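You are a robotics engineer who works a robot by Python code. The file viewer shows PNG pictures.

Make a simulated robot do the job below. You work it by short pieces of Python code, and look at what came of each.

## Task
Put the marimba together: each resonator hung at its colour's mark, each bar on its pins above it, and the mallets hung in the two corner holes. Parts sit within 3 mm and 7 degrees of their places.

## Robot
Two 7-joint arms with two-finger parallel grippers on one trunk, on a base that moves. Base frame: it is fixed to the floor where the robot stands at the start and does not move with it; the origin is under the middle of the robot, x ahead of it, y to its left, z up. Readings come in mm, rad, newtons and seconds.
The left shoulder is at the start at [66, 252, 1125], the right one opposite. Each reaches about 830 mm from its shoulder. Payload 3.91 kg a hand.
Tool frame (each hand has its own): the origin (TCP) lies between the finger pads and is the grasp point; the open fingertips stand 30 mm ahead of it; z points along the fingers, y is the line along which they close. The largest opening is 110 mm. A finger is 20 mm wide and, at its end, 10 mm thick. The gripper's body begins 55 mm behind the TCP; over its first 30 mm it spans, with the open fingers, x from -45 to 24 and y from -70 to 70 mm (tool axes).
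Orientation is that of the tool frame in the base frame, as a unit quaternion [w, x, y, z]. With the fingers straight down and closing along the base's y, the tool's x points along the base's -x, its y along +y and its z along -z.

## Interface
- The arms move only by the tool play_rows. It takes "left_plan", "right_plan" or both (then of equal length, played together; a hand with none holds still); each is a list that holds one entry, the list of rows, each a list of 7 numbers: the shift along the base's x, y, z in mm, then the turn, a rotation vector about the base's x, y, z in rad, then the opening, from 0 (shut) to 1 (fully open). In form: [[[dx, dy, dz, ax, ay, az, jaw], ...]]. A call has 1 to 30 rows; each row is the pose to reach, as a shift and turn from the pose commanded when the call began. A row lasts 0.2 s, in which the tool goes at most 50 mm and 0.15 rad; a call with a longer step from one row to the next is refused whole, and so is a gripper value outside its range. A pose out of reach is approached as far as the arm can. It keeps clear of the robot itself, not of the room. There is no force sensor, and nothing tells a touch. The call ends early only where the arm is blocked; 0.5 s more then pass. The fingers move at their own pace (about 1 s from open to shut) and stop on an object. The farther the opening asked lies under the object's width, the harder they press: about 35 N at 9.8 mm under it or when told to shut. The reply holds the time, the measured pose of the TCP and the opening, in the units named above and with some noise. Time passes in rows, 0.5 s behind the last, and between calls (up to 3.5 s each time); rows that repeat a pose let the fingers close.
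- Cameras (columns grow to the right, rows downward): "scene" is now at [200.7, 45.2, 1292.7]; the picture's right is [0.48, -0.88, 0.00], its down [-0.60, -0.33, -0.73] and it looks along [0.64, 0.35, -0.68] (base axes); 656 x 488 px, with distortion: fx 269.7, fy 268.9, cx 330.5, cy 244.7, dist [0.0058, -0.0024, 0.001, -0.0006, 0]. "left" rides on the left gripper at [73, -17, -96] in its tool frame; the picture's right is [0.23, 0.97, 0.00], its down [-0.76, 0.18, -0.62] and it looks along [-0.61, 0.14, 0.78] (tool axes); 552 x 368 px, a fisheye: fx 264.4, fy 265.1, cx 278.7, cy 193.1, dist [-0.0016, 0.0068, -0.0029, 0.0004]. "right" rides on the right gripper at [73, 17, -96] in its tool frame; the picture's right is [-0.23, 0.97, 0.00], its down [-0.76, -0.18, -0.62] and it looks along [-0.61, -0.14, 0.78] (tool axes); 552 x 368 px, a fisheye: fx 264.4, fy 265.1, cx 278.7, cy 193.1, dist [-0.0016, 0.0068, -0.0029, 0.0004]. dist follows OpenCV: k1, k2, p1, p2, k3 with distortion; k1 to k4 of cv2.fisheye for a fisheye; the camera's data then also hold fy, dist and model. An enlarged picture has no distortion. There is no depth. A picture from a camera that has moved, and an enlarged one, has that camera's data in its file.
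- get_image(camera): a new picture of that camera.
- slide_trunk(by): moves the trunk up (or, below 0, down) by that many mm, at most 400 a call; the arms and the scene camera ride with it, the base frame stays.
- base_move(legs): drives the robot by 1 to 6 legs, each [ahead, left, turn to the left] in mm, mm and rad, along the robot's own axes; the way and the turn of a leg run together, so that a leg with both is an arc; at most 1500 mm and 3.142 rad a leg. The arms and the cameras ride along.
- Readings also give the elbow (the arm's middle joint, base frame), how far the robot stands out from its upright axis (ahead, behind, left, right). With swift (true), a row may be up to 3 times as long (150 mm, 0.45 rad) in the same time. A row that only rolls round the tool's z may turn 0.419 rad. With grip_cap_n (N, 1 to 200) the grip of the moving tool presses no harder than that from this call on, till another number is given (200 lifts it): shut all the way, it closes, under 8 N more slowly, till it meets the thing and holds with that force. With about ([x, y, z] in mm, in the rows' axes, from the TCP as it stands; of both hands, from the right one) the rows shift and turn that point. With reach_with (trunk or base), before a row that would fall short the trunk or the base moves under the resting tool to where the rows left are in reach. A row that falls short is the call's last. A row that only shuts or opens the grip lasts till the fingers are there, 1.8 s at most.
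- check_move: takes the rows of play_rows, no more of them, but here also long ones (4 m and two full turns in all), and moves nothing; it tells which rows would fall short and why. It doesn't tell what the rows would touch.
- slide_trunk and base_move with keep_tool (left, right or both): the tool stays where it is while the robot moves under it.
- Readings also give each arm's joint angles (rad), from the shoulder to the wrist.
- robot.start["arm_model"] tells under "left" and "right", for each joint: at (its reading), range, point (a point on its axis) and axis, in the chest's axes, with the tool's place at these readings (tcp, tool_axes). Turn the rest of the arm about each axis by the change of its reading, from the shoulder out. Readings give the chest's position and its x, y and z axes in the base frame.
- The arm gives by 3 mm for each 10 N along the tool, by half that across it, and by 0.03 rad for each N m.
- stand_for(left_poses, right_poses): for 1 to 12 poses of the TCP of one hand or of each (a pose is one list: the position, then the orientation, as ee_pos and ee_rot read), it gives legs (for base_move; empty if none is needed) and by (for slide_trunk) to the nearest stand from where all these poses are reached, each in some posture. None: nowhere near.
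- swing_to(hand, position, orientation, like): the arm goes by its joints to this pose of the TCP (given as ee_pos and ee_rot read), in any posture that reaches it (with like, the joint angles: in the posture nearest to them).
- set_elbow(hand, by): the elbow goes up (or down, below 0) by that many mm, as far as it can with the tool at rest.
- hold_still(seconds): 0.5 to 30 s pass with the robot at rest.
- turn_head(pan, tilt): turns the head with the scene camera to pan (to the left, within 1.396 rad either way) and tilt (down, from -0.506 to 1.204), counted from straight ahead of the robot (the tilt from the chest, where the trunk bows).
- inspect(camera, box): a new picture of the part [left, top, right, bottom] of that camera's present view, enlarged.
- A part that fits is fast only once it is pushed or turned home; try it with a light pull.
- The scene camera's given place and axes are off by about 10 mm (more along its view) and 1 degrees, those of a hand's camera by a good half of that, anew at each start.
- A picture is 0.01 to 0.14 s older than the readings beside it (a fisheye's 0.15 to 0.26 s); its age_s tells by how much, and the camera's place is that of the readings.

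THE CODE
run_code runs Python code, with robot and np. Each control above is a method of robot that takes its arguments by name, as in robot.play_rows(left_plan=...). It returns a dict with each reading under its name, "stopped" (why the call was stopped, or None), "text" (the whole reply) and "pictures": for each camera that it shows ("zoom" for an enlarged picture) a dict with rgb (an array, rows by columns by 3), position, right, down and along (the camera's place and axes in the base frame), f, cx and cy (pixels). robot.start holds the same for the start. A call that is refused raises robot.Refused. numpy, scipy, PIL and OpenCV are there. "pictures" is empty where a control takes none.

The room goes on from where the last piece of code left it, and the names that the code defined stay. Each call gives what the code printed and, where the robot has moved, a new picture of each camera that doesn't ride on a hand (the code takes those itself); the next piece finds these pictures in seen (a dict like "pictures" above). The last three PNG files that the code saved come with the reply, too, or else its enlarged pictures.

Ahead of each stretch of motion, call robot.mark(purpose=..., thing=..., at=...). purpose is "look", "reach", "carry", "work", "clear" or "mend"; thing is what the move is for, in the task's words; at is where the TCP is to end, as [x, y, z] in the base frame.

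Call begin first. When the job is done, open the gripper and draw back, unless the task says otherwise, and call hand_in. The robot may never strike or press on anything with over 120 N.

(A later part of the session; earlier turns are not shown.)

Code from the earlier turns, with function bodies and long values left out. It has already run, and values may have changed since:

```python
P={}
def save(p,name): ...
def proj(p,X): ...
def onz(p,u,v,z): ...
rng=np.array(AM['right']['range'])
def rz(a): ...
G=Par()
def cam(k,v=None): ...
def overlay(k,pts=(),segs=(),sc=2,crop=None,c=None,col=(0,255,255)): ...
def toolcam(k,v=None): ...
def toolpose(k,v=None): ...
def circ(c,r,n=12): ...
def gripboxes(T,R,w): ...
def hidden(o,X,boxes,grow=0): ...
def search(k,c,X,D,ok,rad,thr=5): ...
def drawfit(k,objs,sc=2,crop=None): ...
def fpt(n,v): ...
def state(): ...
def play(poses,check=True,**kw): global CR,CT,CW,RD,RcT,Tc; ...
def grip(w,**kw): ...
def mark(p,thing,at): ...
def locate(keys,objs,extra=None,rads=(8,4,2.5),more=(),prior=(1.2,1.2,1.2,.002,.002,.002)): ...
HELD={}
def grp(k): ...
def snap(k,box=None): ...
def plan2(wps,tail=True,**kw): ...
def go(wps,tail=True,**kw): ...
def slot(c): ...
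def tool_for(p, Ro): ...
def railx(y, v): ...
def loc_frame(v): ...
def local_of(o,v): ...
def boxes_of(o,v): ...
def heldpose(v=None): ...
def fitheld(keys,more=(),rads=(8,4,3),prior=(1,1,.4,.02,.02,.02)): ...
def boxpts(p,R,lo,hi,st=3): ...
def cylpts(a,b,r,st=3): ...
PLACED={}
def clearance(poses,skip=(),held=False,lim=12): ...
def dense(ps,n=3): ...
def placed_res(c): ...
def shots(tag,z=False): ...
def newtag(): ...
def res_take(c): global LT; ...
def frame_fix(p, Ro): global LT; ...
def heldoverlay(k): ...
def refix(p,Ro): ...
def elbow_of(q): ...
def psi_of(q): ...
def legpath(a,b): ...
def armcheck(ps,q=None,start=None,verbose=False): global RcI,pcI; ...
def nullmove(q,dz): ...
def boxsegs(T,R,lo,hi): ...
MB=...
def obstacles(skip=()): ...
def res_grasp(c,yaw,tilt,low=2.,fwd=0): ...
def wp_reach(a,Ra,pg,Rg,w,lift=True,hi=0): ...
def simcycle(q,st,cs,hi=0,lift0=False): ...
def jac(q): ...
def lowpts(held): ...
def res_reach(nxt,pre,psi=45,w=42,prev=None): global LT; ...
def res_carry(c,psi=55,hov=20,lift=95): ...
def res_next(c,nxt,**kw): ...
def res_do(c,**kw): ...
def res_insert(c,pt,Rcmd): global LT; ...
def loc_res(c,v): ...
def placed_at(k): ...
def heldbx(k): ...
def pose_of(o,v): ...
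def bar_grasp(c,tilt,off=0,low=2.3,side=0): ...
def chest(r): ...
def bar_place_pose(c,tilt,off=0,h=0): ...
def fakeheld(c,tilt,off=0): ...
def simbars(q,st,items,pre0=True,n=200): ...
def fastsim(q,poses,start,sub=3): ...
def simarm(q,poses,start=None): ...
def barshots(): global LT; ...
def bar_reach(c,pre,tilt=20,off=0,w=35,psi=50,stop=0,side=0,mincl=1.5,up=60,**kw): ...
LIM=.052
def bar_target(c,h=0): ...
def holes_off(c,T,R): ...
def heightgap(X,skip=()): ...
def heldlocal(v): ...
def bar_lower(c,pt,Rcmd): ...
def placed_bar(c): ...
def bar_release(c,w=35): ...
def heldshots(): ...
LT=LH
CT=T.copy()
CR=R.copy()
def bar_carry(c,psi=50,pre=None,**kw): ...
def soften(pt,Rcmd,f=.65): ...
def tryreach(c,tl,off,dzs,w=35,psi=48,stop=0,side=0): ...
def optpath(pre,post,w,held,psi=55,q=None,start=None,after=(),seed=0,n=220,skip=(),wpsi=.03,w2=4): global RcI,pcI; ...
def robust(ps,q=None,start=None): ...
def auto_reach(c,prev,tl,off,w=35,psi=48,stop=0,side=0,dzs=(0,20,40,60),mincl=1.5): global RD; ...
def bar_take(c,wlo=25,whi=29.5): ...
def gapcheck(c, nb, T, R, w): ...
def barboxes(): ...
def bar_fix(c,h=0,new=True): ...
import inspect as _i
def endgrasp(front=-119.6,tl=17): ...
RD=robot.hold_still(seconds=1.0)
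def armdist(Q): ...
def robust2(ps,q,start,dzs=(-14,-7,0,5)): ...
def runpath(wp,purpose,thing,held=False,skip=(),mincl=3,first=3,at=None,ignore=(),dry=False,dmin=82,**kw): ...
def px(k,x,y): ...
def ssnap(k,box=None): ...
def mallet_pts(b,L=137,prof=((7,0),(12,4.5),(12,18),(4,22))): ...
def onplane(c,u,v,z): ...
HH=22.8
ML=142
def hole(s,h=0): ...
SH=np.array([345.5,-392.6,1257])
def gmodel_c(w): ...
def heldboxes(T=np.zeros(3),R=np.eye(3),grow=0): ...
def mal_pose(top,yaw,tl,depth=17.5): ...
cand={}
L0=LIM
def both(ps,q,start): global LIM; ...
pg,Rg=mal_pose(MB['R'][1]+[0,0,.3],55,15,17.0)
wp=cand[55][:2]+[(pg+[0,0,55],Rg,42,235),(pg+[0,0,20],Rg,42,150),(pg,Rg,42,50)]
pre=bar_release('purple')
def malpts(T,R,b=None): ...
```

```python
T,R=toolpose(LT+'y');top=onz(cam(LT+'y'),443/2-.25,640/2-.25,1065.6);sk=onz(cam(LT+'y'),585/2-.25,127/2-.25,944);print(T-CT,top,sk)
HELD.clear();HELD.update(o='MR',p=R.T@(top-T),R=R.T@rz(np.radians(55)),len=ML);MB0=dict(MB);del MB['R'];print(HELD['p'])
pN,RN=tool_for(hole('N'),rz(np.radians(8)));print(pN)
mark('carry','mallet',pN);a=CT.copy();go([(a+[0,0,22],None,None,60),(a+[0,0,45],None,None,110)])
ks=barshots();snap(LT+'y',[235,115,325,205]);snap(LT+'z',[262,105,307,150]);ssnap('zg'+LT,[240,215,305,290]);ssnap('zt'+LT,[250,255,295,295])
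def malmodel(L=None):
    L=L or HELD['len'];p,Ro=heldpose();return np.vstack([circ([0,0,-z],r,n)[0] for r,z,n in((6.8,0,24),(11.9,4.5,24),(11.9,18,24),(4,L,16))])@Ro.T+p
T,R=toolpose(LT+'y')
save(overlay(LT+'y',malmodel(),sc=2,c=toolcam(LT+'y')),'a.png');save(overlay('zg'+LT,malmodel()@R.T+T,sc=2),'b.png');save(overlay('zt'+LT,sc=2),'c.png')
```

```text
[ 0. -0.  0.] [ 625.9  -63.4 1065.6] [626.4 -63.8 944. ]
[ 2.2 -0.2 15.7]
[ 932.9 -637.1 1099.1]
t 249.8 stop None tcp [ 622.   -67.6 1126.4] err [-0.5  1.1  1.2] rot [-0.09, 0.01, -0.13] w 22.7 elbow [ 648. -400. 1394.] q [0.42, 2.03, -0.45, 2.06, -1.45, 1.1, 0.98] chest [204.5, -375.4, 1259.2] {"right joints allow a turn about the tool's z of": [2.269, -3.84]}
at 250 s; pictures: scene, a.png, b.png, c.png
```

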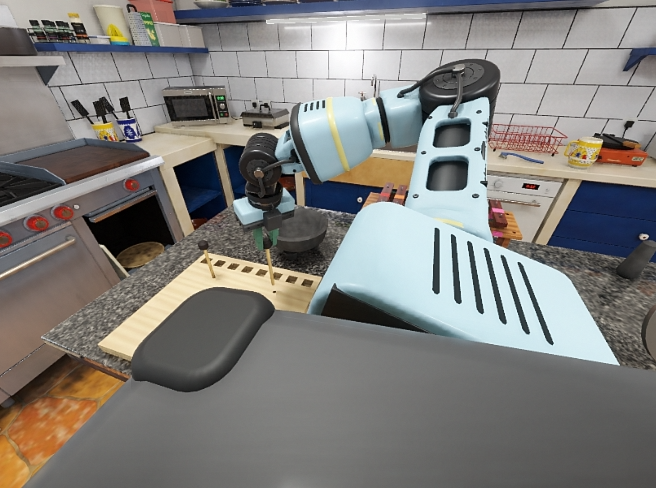

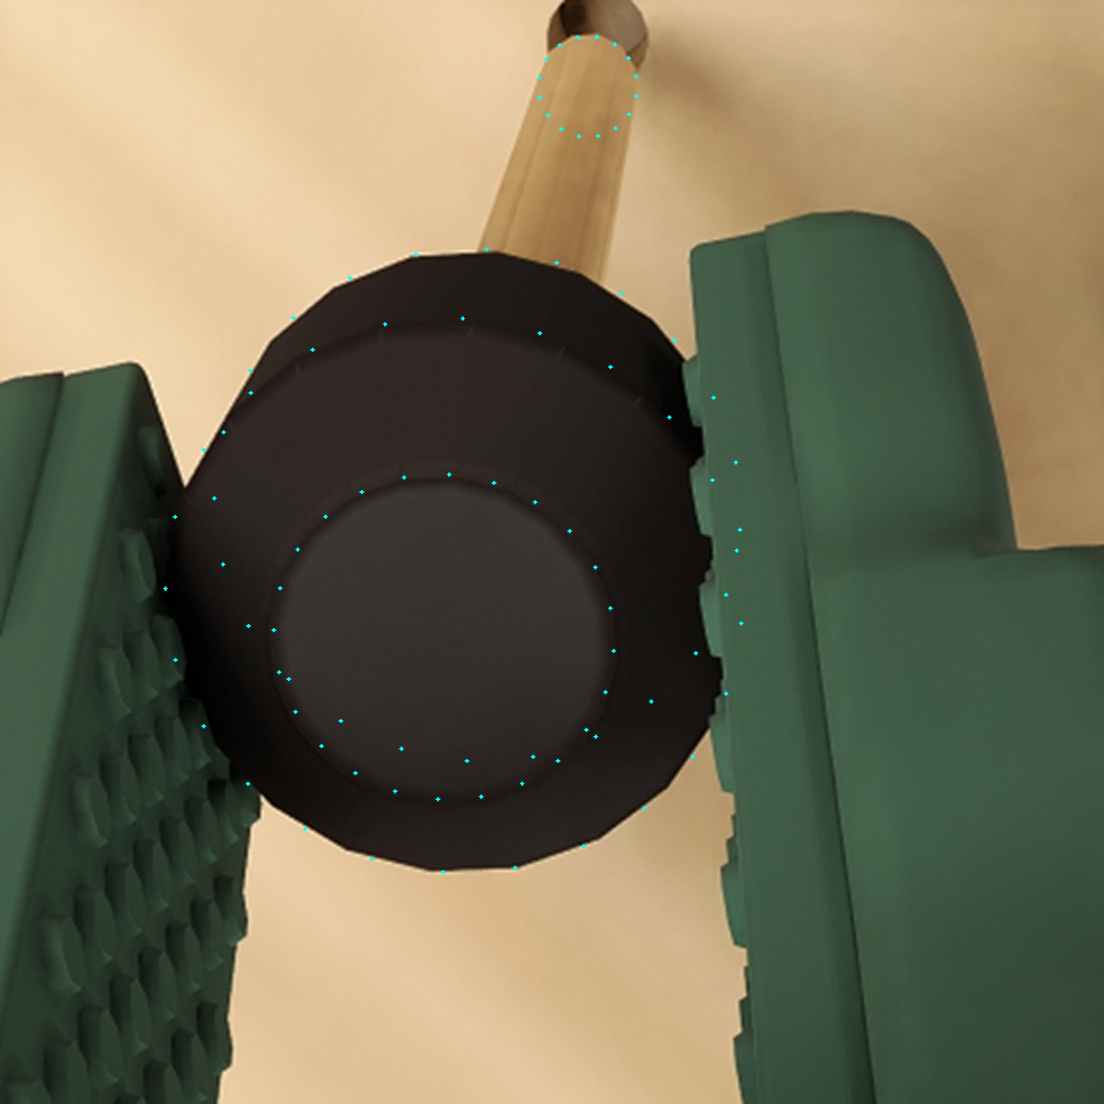

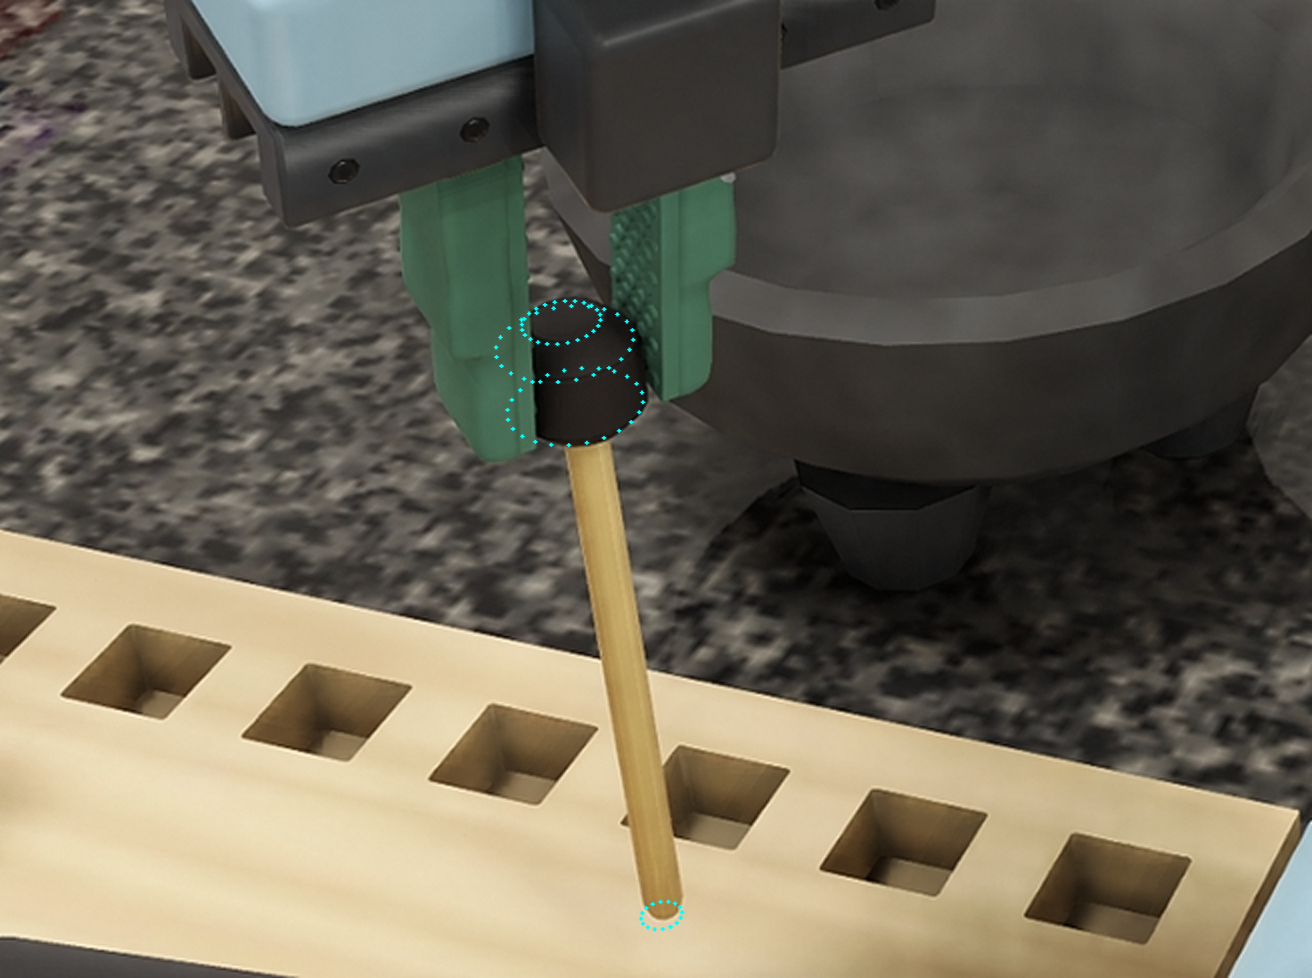

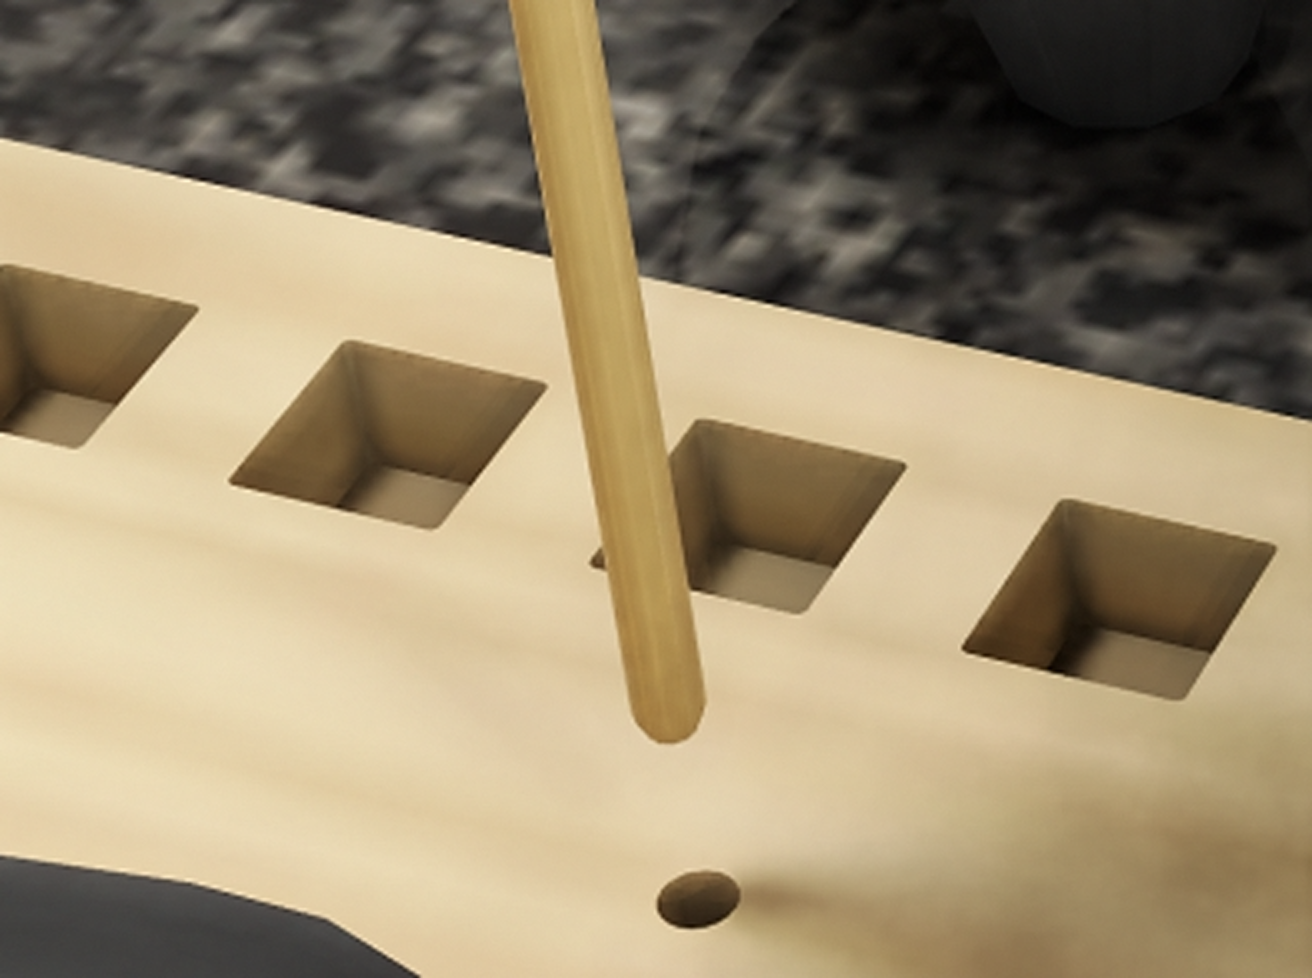

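```python
HELD['len']=141;SL=141-HH
def hov(s,yaw,h): return tool_for(hole(s,SL+h),rz(np.radians(yaw)))
ph,Rh=hov('N',8,5);a=CT.copy()
post=[(ph+[-6,40,55],Rh,None,235),(ph+[-2,8,34],Rh,None,150),(ph+[0,0,14],Rh,None,80),(ph,Rh,None,45)]
pre=[(a+[5,0,30],None,None,200)]
cand={}
for seed in(0,1):
    wp=optpath(pre,post,None,True,psi=52,wpsi=.01,after=[(ph-[0,0,120],None,None,100)],seed=seed,w2=2)
    ps=runpath(wp,'carry','mallet',held=True,dry=True);cand[seed]=wp
    Q=armcheck(ps)[0];print(armdist(Q));print(clearance(dense(ps),held=True,lim=35));both(ps,np.array(RD['right_joint angles']),(CT,CR))
    for p_,q_ in zip(ps,Q): print(p_[0].round(),q_.round(2).tolist(),round(psi_of(q_)),round(np.linalg.norm(p_[0]-190*p_[1][:,2]-SH)))
```

```text
via [ 26.  12.   4. -73.  75. -15.  39. -33.] cost 5.13
22 rows {}
  arm: to fruit 175 to parts 348 psi 65 -> 72 q end [1.26, 2.46, -1.47, 0.8, -1.14, 1.42, -0.18] margin 0.06 j 2 max step 0.17
  if the elbow began 5 mm off: [(73, 2.02, 0.17, 1.11), (71, 2.06, 0.17, 1.09)]
  arm: to fruit 175 to parts 348 psi 65 -> 72 q end [1.26, 2.46, -1.47, 0.8, -1.14, 1.42, -0.18] margin 0.06 j 2 max step 0.17
[176, 178, 179, 180, 181, 181, 181, 181, 181, 181, 181, 181, 181, 181, 180, 179, 177, 176, 175, 175, 175, 175]
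{'Bpink/held': (13.6, 50), 'rails/held': (18.4, 54), 'pins/held': (18.5, 48), 'Bgreen/held': (19.2, 34), 'Byellow/held': (23.8, 32), 'Bteal/held': (23.8, 36), 'Bblue/held': (26.6, 39), 'Bpurple/held': (26.7, 45)}
  LIM 0.052  (dz,psi,q2min,step,q6min,fruit) [(-10, 73, 2.01, 0.17, 1.12, 174), (0, 72, 2.04, 0.17, 1.1, 175), (5, 71, 2.06, 0.17, 1.09, 175)]
  LIM 0.025  (dz,psi,q2min,step,q6min,fruit) [(-10, 73, 2.01, 0.17, 1.12, 174), (0, 72, 2.04, 0.17, 1.1, 175), (5, 71, 2.06, 0.17, 1.09, 175)]
  LIM 0.0  (dz,psi,q2min,step,q6min,fruit) [(-10, 73, 2.01, 0.17, 1.12, 174), (0, 72, 2.04, 0.17, 1.1, 175), (5, 71, 2.06, 0.17, 1.09, 175)]
[ 625.  -69. 1137.] [0.44, 2.04, -0.44, 2.05, -1.43, 1.12, 0.96] 65 384
[ 640.  -85. 1159.] [0.54, 2.1, -0.52, 2.04, -1.36, 1.13, 0.87] 65 387
[ 666. -119. 1169.] [0.68, 2.19, -0.68, 2.04, -1.3, 1.11, 0.73] 64 386
[ 693. -153. 1178.] [0.8, 2.26, -0.82, 2.02, -1.24, 1.1, 0.59] 63 390
[ 719. -188. 1188.] [0.89, 2.33, -0.92, 1.99, -1.2, 1.11, 0.45] 64 399
[ 746. -222. 1198.] [0.96, 2.38, -1.0, 1.93, -1.16, 1.14, 0.31] 66 413
[ 771. -257. 1209.] [1.01, 2.43, -1.06, 1.86, -1.13, 1.18, 0.22] 67 430
[ 797. -291. 1222.] [1.04, 2.47, -1.1, 1.78, -1.11, 1.22, 0.15] 68 449
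[ 822. -326. 1235.] [1.06, 2.49, -1.13, 1.68, -1.09, 1.27, 0.09] 69 472
[ 847. -361. 1248.] [1.08, 2.5, -1.15, 1.56, -1.08, 1.32, 0.03] 70 497
[ 872. -395. 1260.] [1.08, 2.49, -1.17, 1.42, -1.07, 1.36, -0.04] 71 524
[ 896. -430. 1272.] [1.08, 2.48, -1.19, 1.27, -1.07, 1.41, -0.1] 71 551
[ 908. -472. 1276.] [1.09, 2.48, -1.23, 1.17, -1.07, 1.43, -0.11] 71 567
[ 915. -516. 1276.] [1.1, 2.5, -1.28, 1.08, -1.08, 1.44, -0.09] 71 579
[ 921. -560. 1277.] [1.12, 2.5, -1.33, 0.97, -1.09, 1.46, -0.09] 71 594
[ 927. -599. 1273.] [1.14, 2.48, -1.37, 0.85, -1.1, 1.48, -0.11] 71 608
[ 930. -623. 1259.] [1.18, 2.46, -1.41, 0.77, -1.11, 1.47, -0.16] 71 615
[ 932. -634. 1245.] [1.22, 2.45, -1.43, 0.76, -1.12, 1.46, -0.19] 72 617
[ 933. -637. 1233.] [1.24, 2.45, -1.46, 0.77, -1.13, 1.44, -0.19] 72 615
[ 933. -637. 1225.] [1.26, 2.46, -1.47, 0.79, -1.14, 1.42, -0.18] 72 614
[ 933. -637. 1223.] [1.26, 2.46, -1.47, 0.8, -1.14, 1.42, -0.18] 72 613
[ 933. -637. 1222.] [1.26, 2.46, -1.47, 0.8, -1.14, 1.42, -0.18] 72 613
  via [ 53. -21.  22. -65.  81. -19.  46. -32.] cost 5.14
22 rows {}
  arm: to fruit 174 to parts 348 psi 65 -> 73 q end [1.27, 2.46, -1.47, 0.8, -1.15, 1.42, -0.18] margin 0.07 j 2 max step 0.16
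  if the elbow began 5 mm off: [(73, 2.02, 0.16, 1.12), (72, 2.06, 0.16, 1.1)]
  arm: to fruit 174 to parts 348 psi 65 -> 73 q end [1.27, 2.46, -1.47, 0.8, -1.15, 1.42, -0.18] margin 0.07 j 2 max step 0.16
[176, 178, 179, 180, 181, 181, 181, 181, 181, 181, 181, 181, 181, 180, 180, 179, 177, 176, 175, 175, 174, 174]
{'Bpink/held': (13.5, 50), 'rails/held': (18.4, 54), 'pins/held': (18.5, 48), 'Bgreen/held': (22.8, 33), 'Byellow/held': (24.9, 32), 'Bpurple/held': (27.8, 45), 'Bteal/held': (29.7, 36), 'Bblue/held': (30.7, 41)}
  LIM 0.052  (dz,psi,q2min,step,q6min,fruit) [(-10, 74, 2.01, 0.16, 1.13, 174), (0, 73, 2.04, 0.16, 1.11, 174), (5, 72, 2.06, 0.16, 1.1, 175)]
  LIM 0.025  (dz,psi,q2min,step,q6min,fruit) [(-10, 74, 2.01, 0.16, 1.13, 174), (0, 73, 2.04, 0.16, 1.11, 174), (5, 72, 2.06, 0.16, 1.1, 175)]
  LIM 0.0  (dz,psi,q2min,step,q6min,fruit) [(-10, 74, 2.01, 0.16, 1.13, 174), (0, 73, 2.04, 0.16, 1.11, 174), (5, 72, 2.06, 0.16, 1.1, 175)]
[ 625.  -69. 1137.] [0.44, 2.04, -0.44, 2.05, -1.43, 1.12, 0.96] 65 384
[ 640.  -85. 1159.] [0.54, 2.1, -0.52, 2.03, -1.36, 1.13, 0.86] 65 387
[ 666. -118. 1171.] [0.68, 2.19, -0.68, 2.03, -1.29, 1.11, 0.73] 64 387
[ 693. -153. 1182.] [0.8, 2.26, -0.81, 2.02, -1.24, 1.11, 0.59] 64 392
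[ 720. -187. 1193.] [0.89, 2.33, -0.91, 1.98, -1.19, 1.13, 0.45] 65 401
[ 746. -222. 1204.] [0.96, 2.38, -0.99, 1.92, -1.16, 1.16, 0.3] 66 416
[ 773. -256. 1215.] [1.02, 2.42, -1.05, 1.84, -1.13, 1.21, 0.17] 68 434
[ 799. -290. 1227.] [1.06, 2.46, -1.09, 1.76, -1.11, 1.25, 0.09] 69 454
[ 824. -325. 1240.] [1.07, 2.48, -1.12, 1.66, -1.09, 1.29, 0.04] 70 476
[ 849. -360. 1253.] [1.08, 2.49, -1.14, 1.54, -1.08, 1.34, -0.01] 71 501
[ 875. -394. 1266.] [1.08, 2.48, -1.16, 1.4, -1.07, 1.39, -0.06] 72 528
[ 899. -429. 1278.] [1.07, 2.46, -1.17, 1.24, -1.07, 1.43, -0.12] 72 556
[ 912. -470. 1282.] [1.08, 2.47, -1.21, 1.13, -1.07, 1.45, -0.12] 72 572
[ 917. -515. 1280.] [1.1, 2.49, -1.27, 1.06, -1.08, 1.46, -0.1] 71 582
[ 922. -559. 1279.] [1.12, 2.49, -1.32, 0.96, -1.09, 1.47, -0.09] 71 595
[ 927. -598. 1273.] [1.14, 2.47, -1.36, 0.85, -1.11, 1.48, -0.11] 71 608
[ 930. -623. 1260.] [1.18, 2.46, -1.4, 0.77, -1.12, 1.48, -0.16] 72 615
[ 932. -634. 1245.] [1.22, 2.45, -1.43, 0.76, -1.13, 1.46, -0.19] 72 617
[ 933. -637. 1233.] [1.25, 2.45, -1.45, 0.77, -1.14, 1.44, -0.19] 73 615
[ 933. -637. 1225.] [1.26, 2.46, -1.46, 0.79, -1.15, 1.43, -0.18] 73 614
[ 933. -637. 1223.] [1.27, 2.46, -1.47, 0.8, -1.15, 1.42, -0.18] 73 613
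[ 933. -637. 1222.] [1.27, 2.46, -1.47, 0.8, -1.15, 1.42, -0.18] 73 613
at 250 s; pictures: none, as the robot has not moved
```

```python
runpath(cand[1],'carry','mallet',held=True,mincl=3,at=pN)
def malshots(s):
    ks=barshots();snap(LT+'y',[235,115,325,205]);c=toolcam(LT+'y');p,Ro=heldpose();snap(LT+'f')
    u=proj(toolcam(LT+'f'),p+Ro@[0,0,-HELD['len']])[0].round().astype(int);snap(LT+'z',[int(u[0]-23),int(u[1]-23),int(u[0]+23),int(u[1]+23)])
    T,R=locate(ks,['F'],extra=heldboxes(CT,CR,1.5)+barboxes()+[(b,np.eye(3),[-14,-14,-150],[14,14,2]) for a_,b in MB.values()])
    tip=T+R@(p+Ro@[0,0,-HELD['len']]);print('  tip vs hole',tip-fpt('mh_'+s,G.v),'lean deg',np.degrees((R@Ro)[:2,2]).round(2).tolist())
    X=np.vstack([circ([0,0,-HELD['len']+3],4,16)[0]@Ro.T+p]);Hc=(circ(fpt('mh_'+s,G.v),4.8,24)[0]-T)@R
    im=overlay(LT+'z',X,sc=2,c=toolcam(LT+'z'));im2=overlay(LT+'z',Hc,sc=2,c=toolcam(LT+'z'),col=(255,0,0));base=overlay(LT+'z',sc=2,c=toolcam(LT+'z'));m=(im2!=base).any(2);im[m]=im2[m]
    save(drawfit(LT+'w',['F']),'a.png');save(overlay(LT+'y',malmodel(),sc=2,c=toolcam(LT+'y')),'b.png');save(im,'c.png');return T,R,tip
T,R,tip=malshots('N')
```

```text
22 rows {}
  arm: to fruit 174 to parts 348 psi 65 -> 73 q end [1.27, 2.46, -1.47, 0.8, -1.15, 1.42, -0.18] margin 0.07 j 2 max step 0.16
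  if the elbow began 5 mm off: [(73, 2.02, 0.16, 1.12), (72, 2.06, 0.16, 1.1)]
t 254.6 stop None tcp [ 933.4 -637.8 1222.5] err [ 0.5 -0.7  0.2] rot [0.17, -0.0, 0.01] w 22.7 elbow [ 584. -605. 1351.] q [1.32, 2.45, -1.4, 0.78, -1.25, 1.46, -0.17] chest [204.5, -375.5, 1259.2] {"right joints allow a turn about the tool's z of": [3.316, -2.793]}
  joints vs forecast 0.1 psi 79
  seen 111 med 0.32 tool [ 932.9 -637.2 1223.4] vs cmd [-0.  -0.1  1.1] [0.18, 0.02, -0.08] g [ 0.1  0.4 -1. ] [-0.02, -0.04, 0.09]
  tip vs hole [-0.1  0.4  6.1] lean deg [0.02, -0.18]
at 255 s; pictures: scene, a.png, b.png, c.png
```

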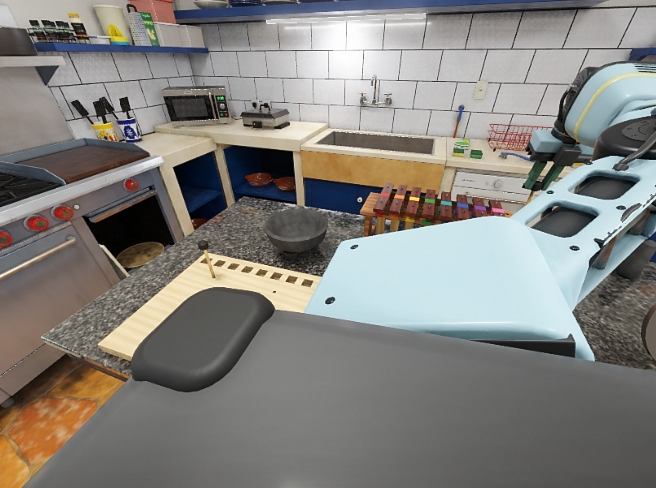

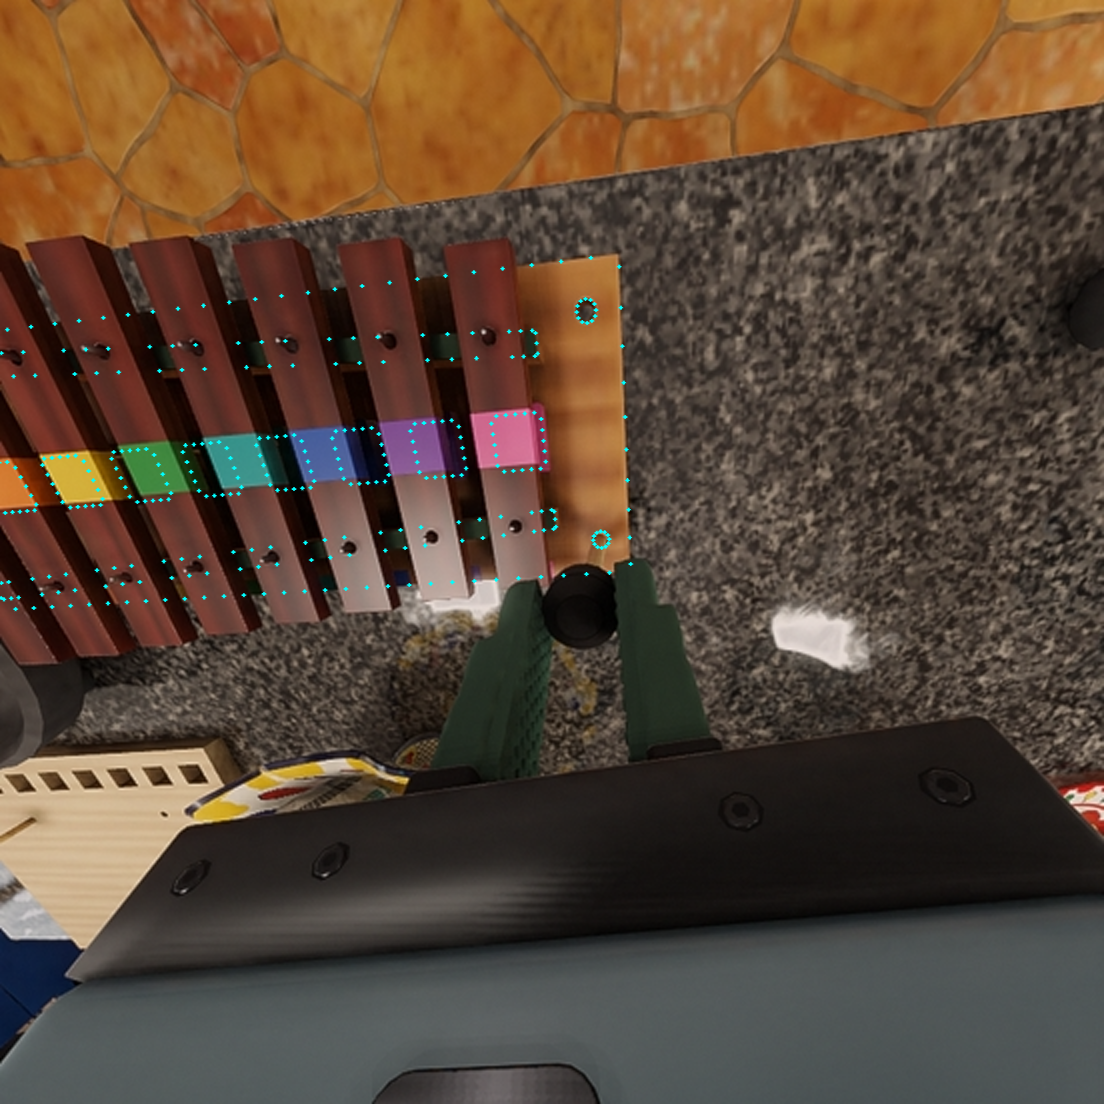

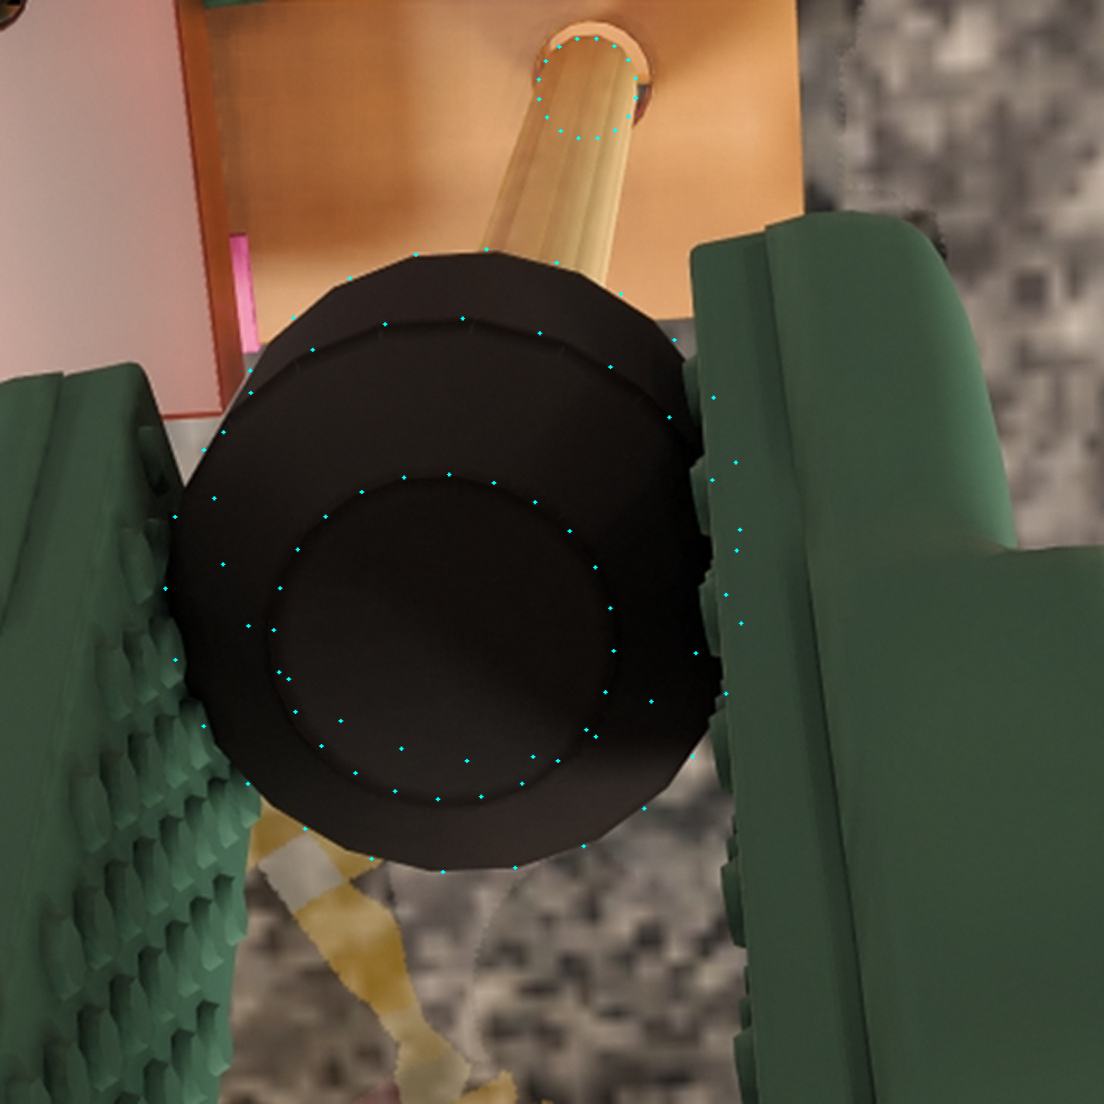

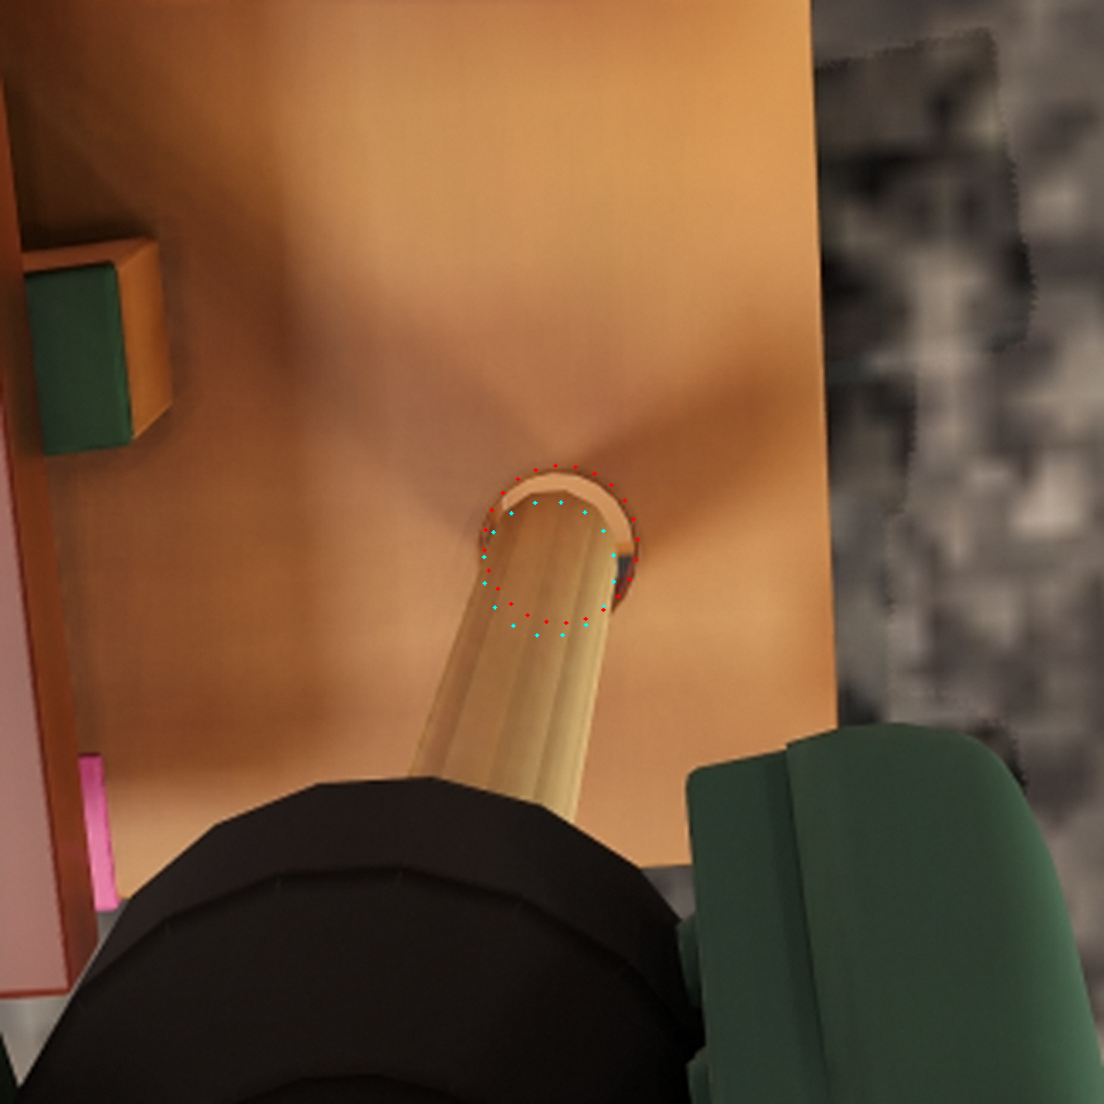

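```python
a=CT.copy();dxy=np.array([-.5,-.2,0])
go([(a+dxy+[0,0,-4],None,None,22),(a+dxy+[0,0,-12],None,None,25),(a+dxy+[0,0,-25],None,None,45)])
T,R,tip=malshots('N')
```

```text
t 256.3 stop None tcp [ 932.3 -637.3 1197.9] err [-0.1  0.   0.6] rot [0.17, -0.0, 0.01] w 22.7 elbow [ 580. -614. 1338.] q [1.39, 2.46, -1.42, 0.84, -1.31, 1.44, -0.14] chest [204.4, -375.5, 1259.3] {"right joints allow a turn about the tool's z of": [3.142, -2.793]}
  seen 100 med 0.28 tool [ 932.8 -637.1 1197.5] vs cmd [0.4 0.2 0.2] [0.17, 0.0, -0.1] g [-0.1 -0.3 -0.3] [0.0, -0.05, 0.11]
  tip vs hole [ -0.1   0.4 -19.8] lean deg [0.0, -0.17]
at 256 s; pictures: scene, a.png, b.png, c.png
```

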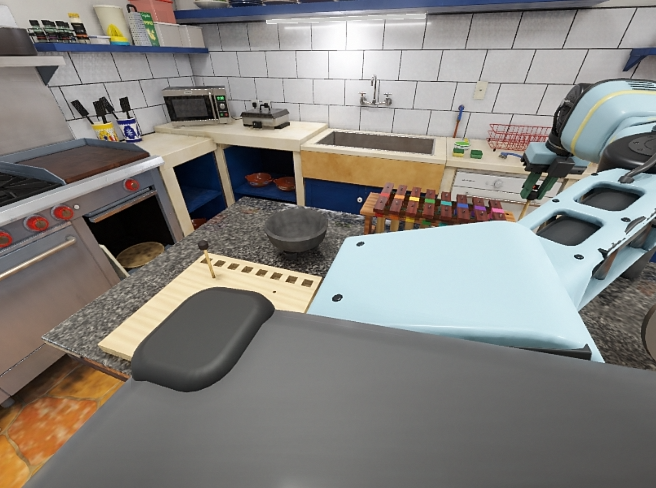

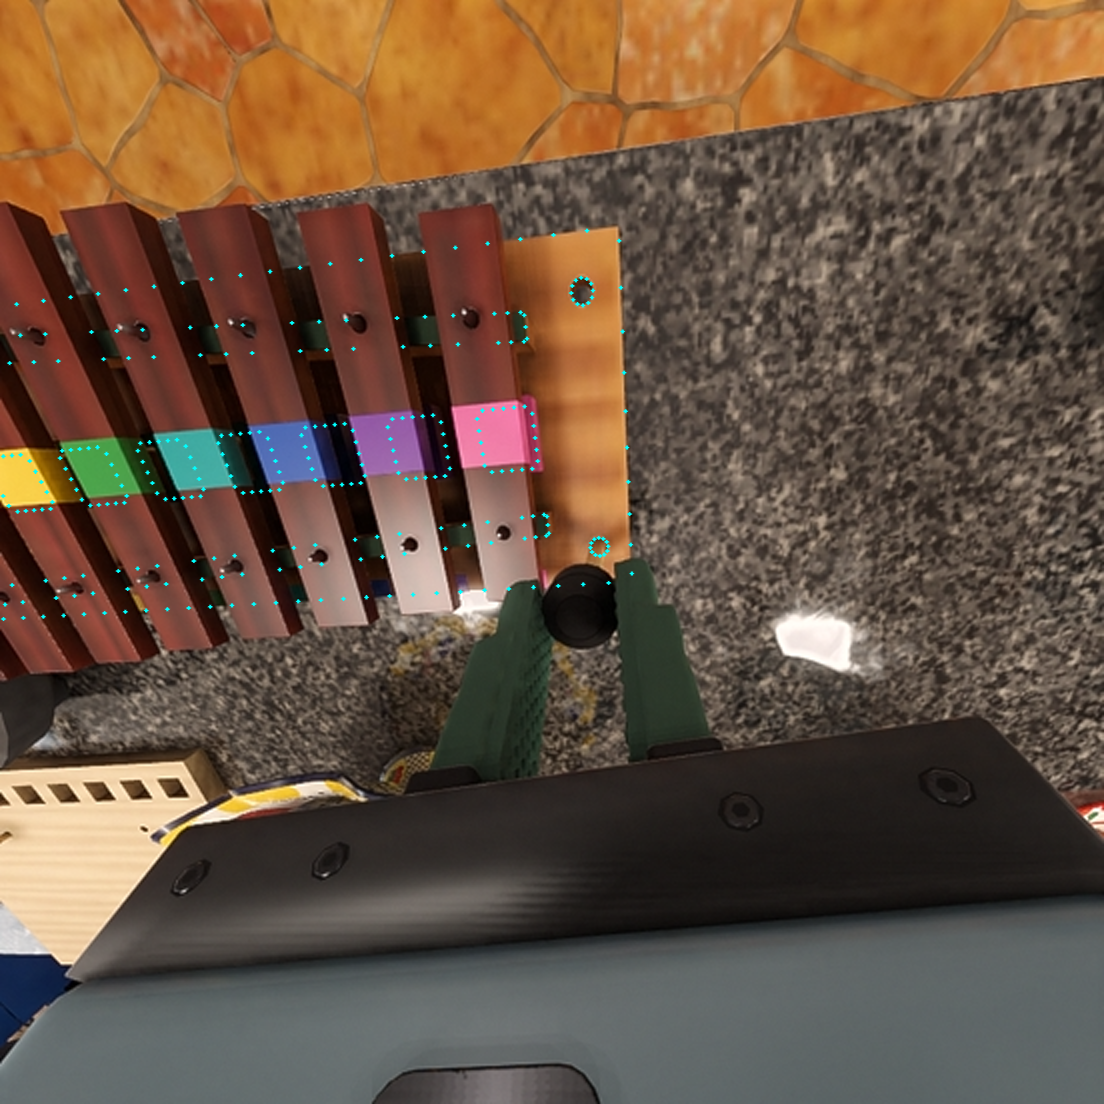

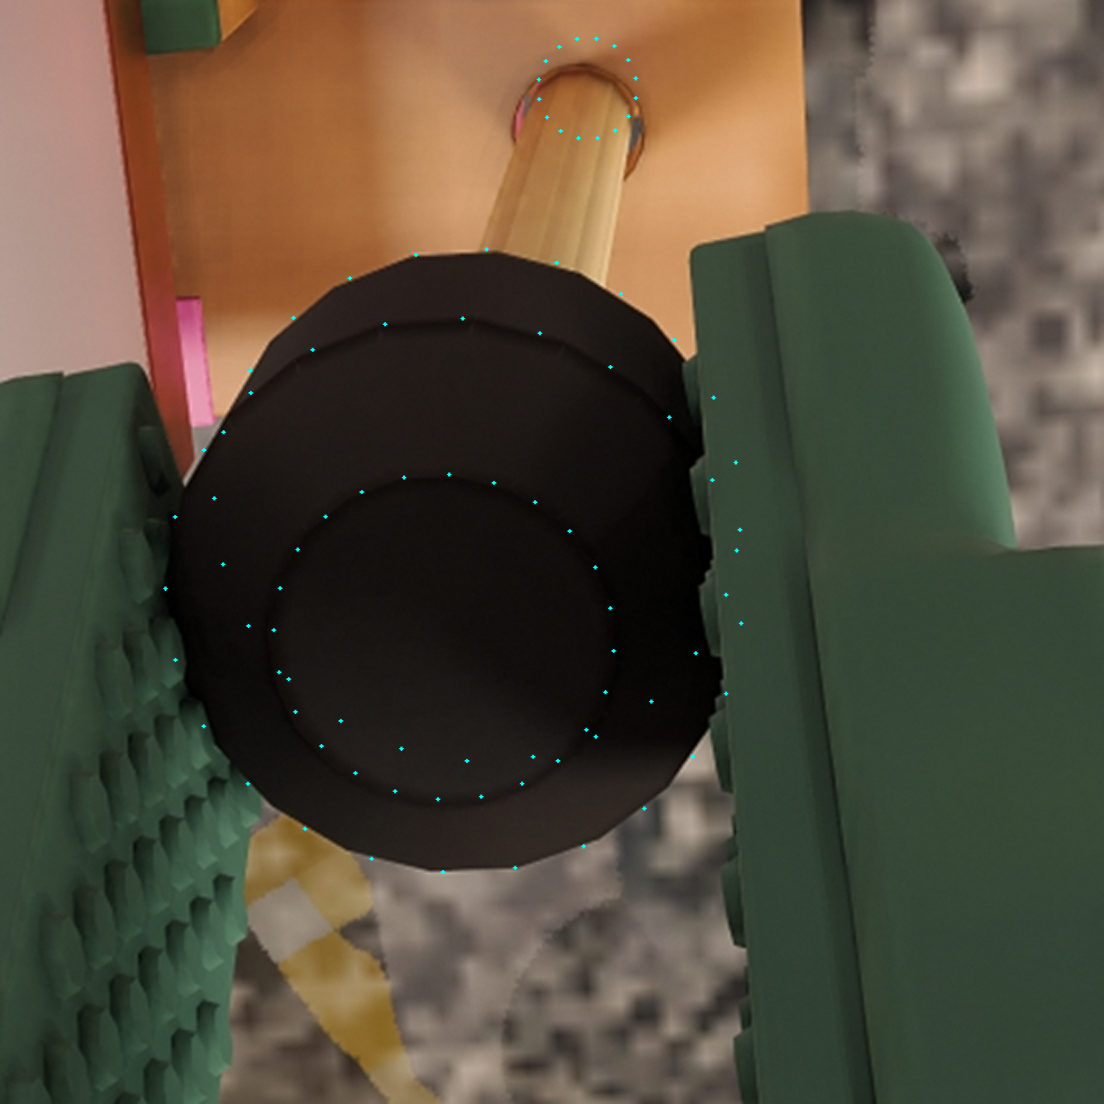

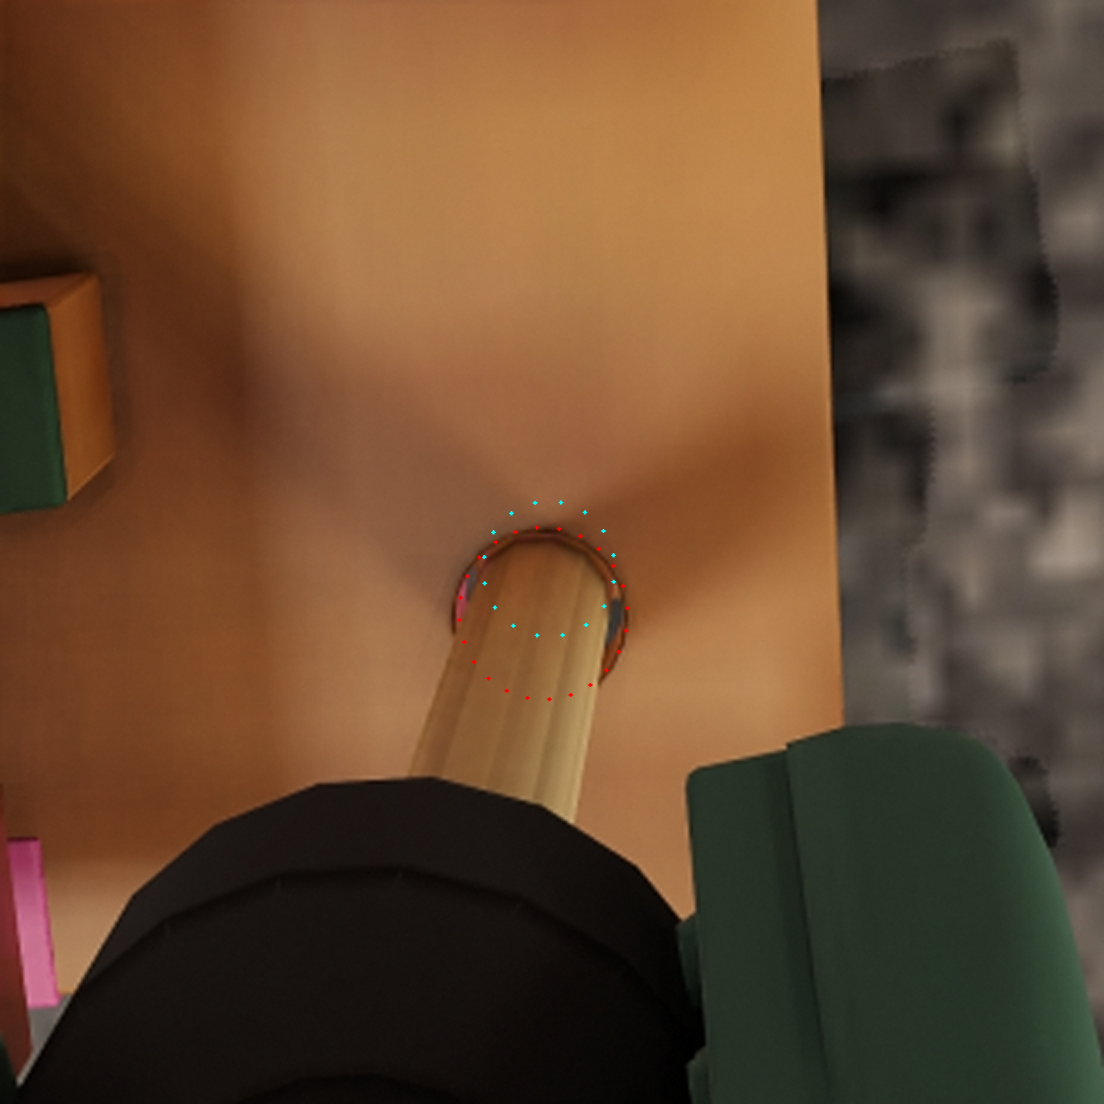

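```python
tg=np.array([932.6,-637.4,pN[2]+.6])
wp=[(tg+[0,0,22],None,None,110),(tg+[0,0,7],None,None,55),(tg,None,None,30)]
ps=plan2(wp);armcheck(ps);print(len(ps),clearance([(p_,R_,24) for p_,R_,_ in dense(ps)],lim=8),clearance([(tg,CR,28)],lim=8))
play(ps)
ks=barshots();snap(LT+'y',[215,100,345,230])
T,R=locate(ks,['F'],extra=heldboxes(CT,CR,1.5)+barboxes());print('top vs seat',T+R@HELD['p']-hole('N'))
save(drawfit(LT+'w',['F']),'a.png');save(overlay(LT+'y',malmodel(),sc=2,c=toolcam(LT+'y')),'b.png')
```

```text
arm: to fruit 158 to parts 618 psi 81 -> 81 q end [1.57, 2.48, -1.61, 0.96, -1.39, 1.27, -0.08] margin 0.08 j 2 max step 0.04
9 {'rails/tip': (2.6, 18), 'rails/tip2': (2.8, 21), 'Bpink/tip2': (3.4, 14), 'Bpink/fin': (4.1, 26), 'Bpink/tip': (5.0, 13)} {'Bpink/tip2': (1.5, 0), 'Bpink/fin': (2.4, 0), 'rails/tip': (2.8, 0), 'rails/tip2': (3.0, 0), 'Bpink/tip': (5.8, 0)}
t 258.3 stop None tcp [ 934.3 -637.5 1100.6] err [ 1.7 -0.1  0.9] rot [0.06, 0.0, 0.0] w 22.7 elbow [ 576. -631. 1290.] q [1.56, 2.48, -1.62, 0.96, -1.37, 1.27, -0.09] chest [204.4, -375.6, 1259.3] {"right joints allow a turn about the tool's z of": [3.142, -2.793]}
  seen 51 med 0.25 tool [ 932.5 -637.2 1100.5] vs cmd [-0.1  0.2  0.8] [0.01, 0.05, -0.07] g [-0.3  0.4 -0.7] [-0.03, 0.02, 0.08]
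top vs seat [-0.4 -0.1  1.4]
at 258 s; pictures: scene, a.png, b.png
```

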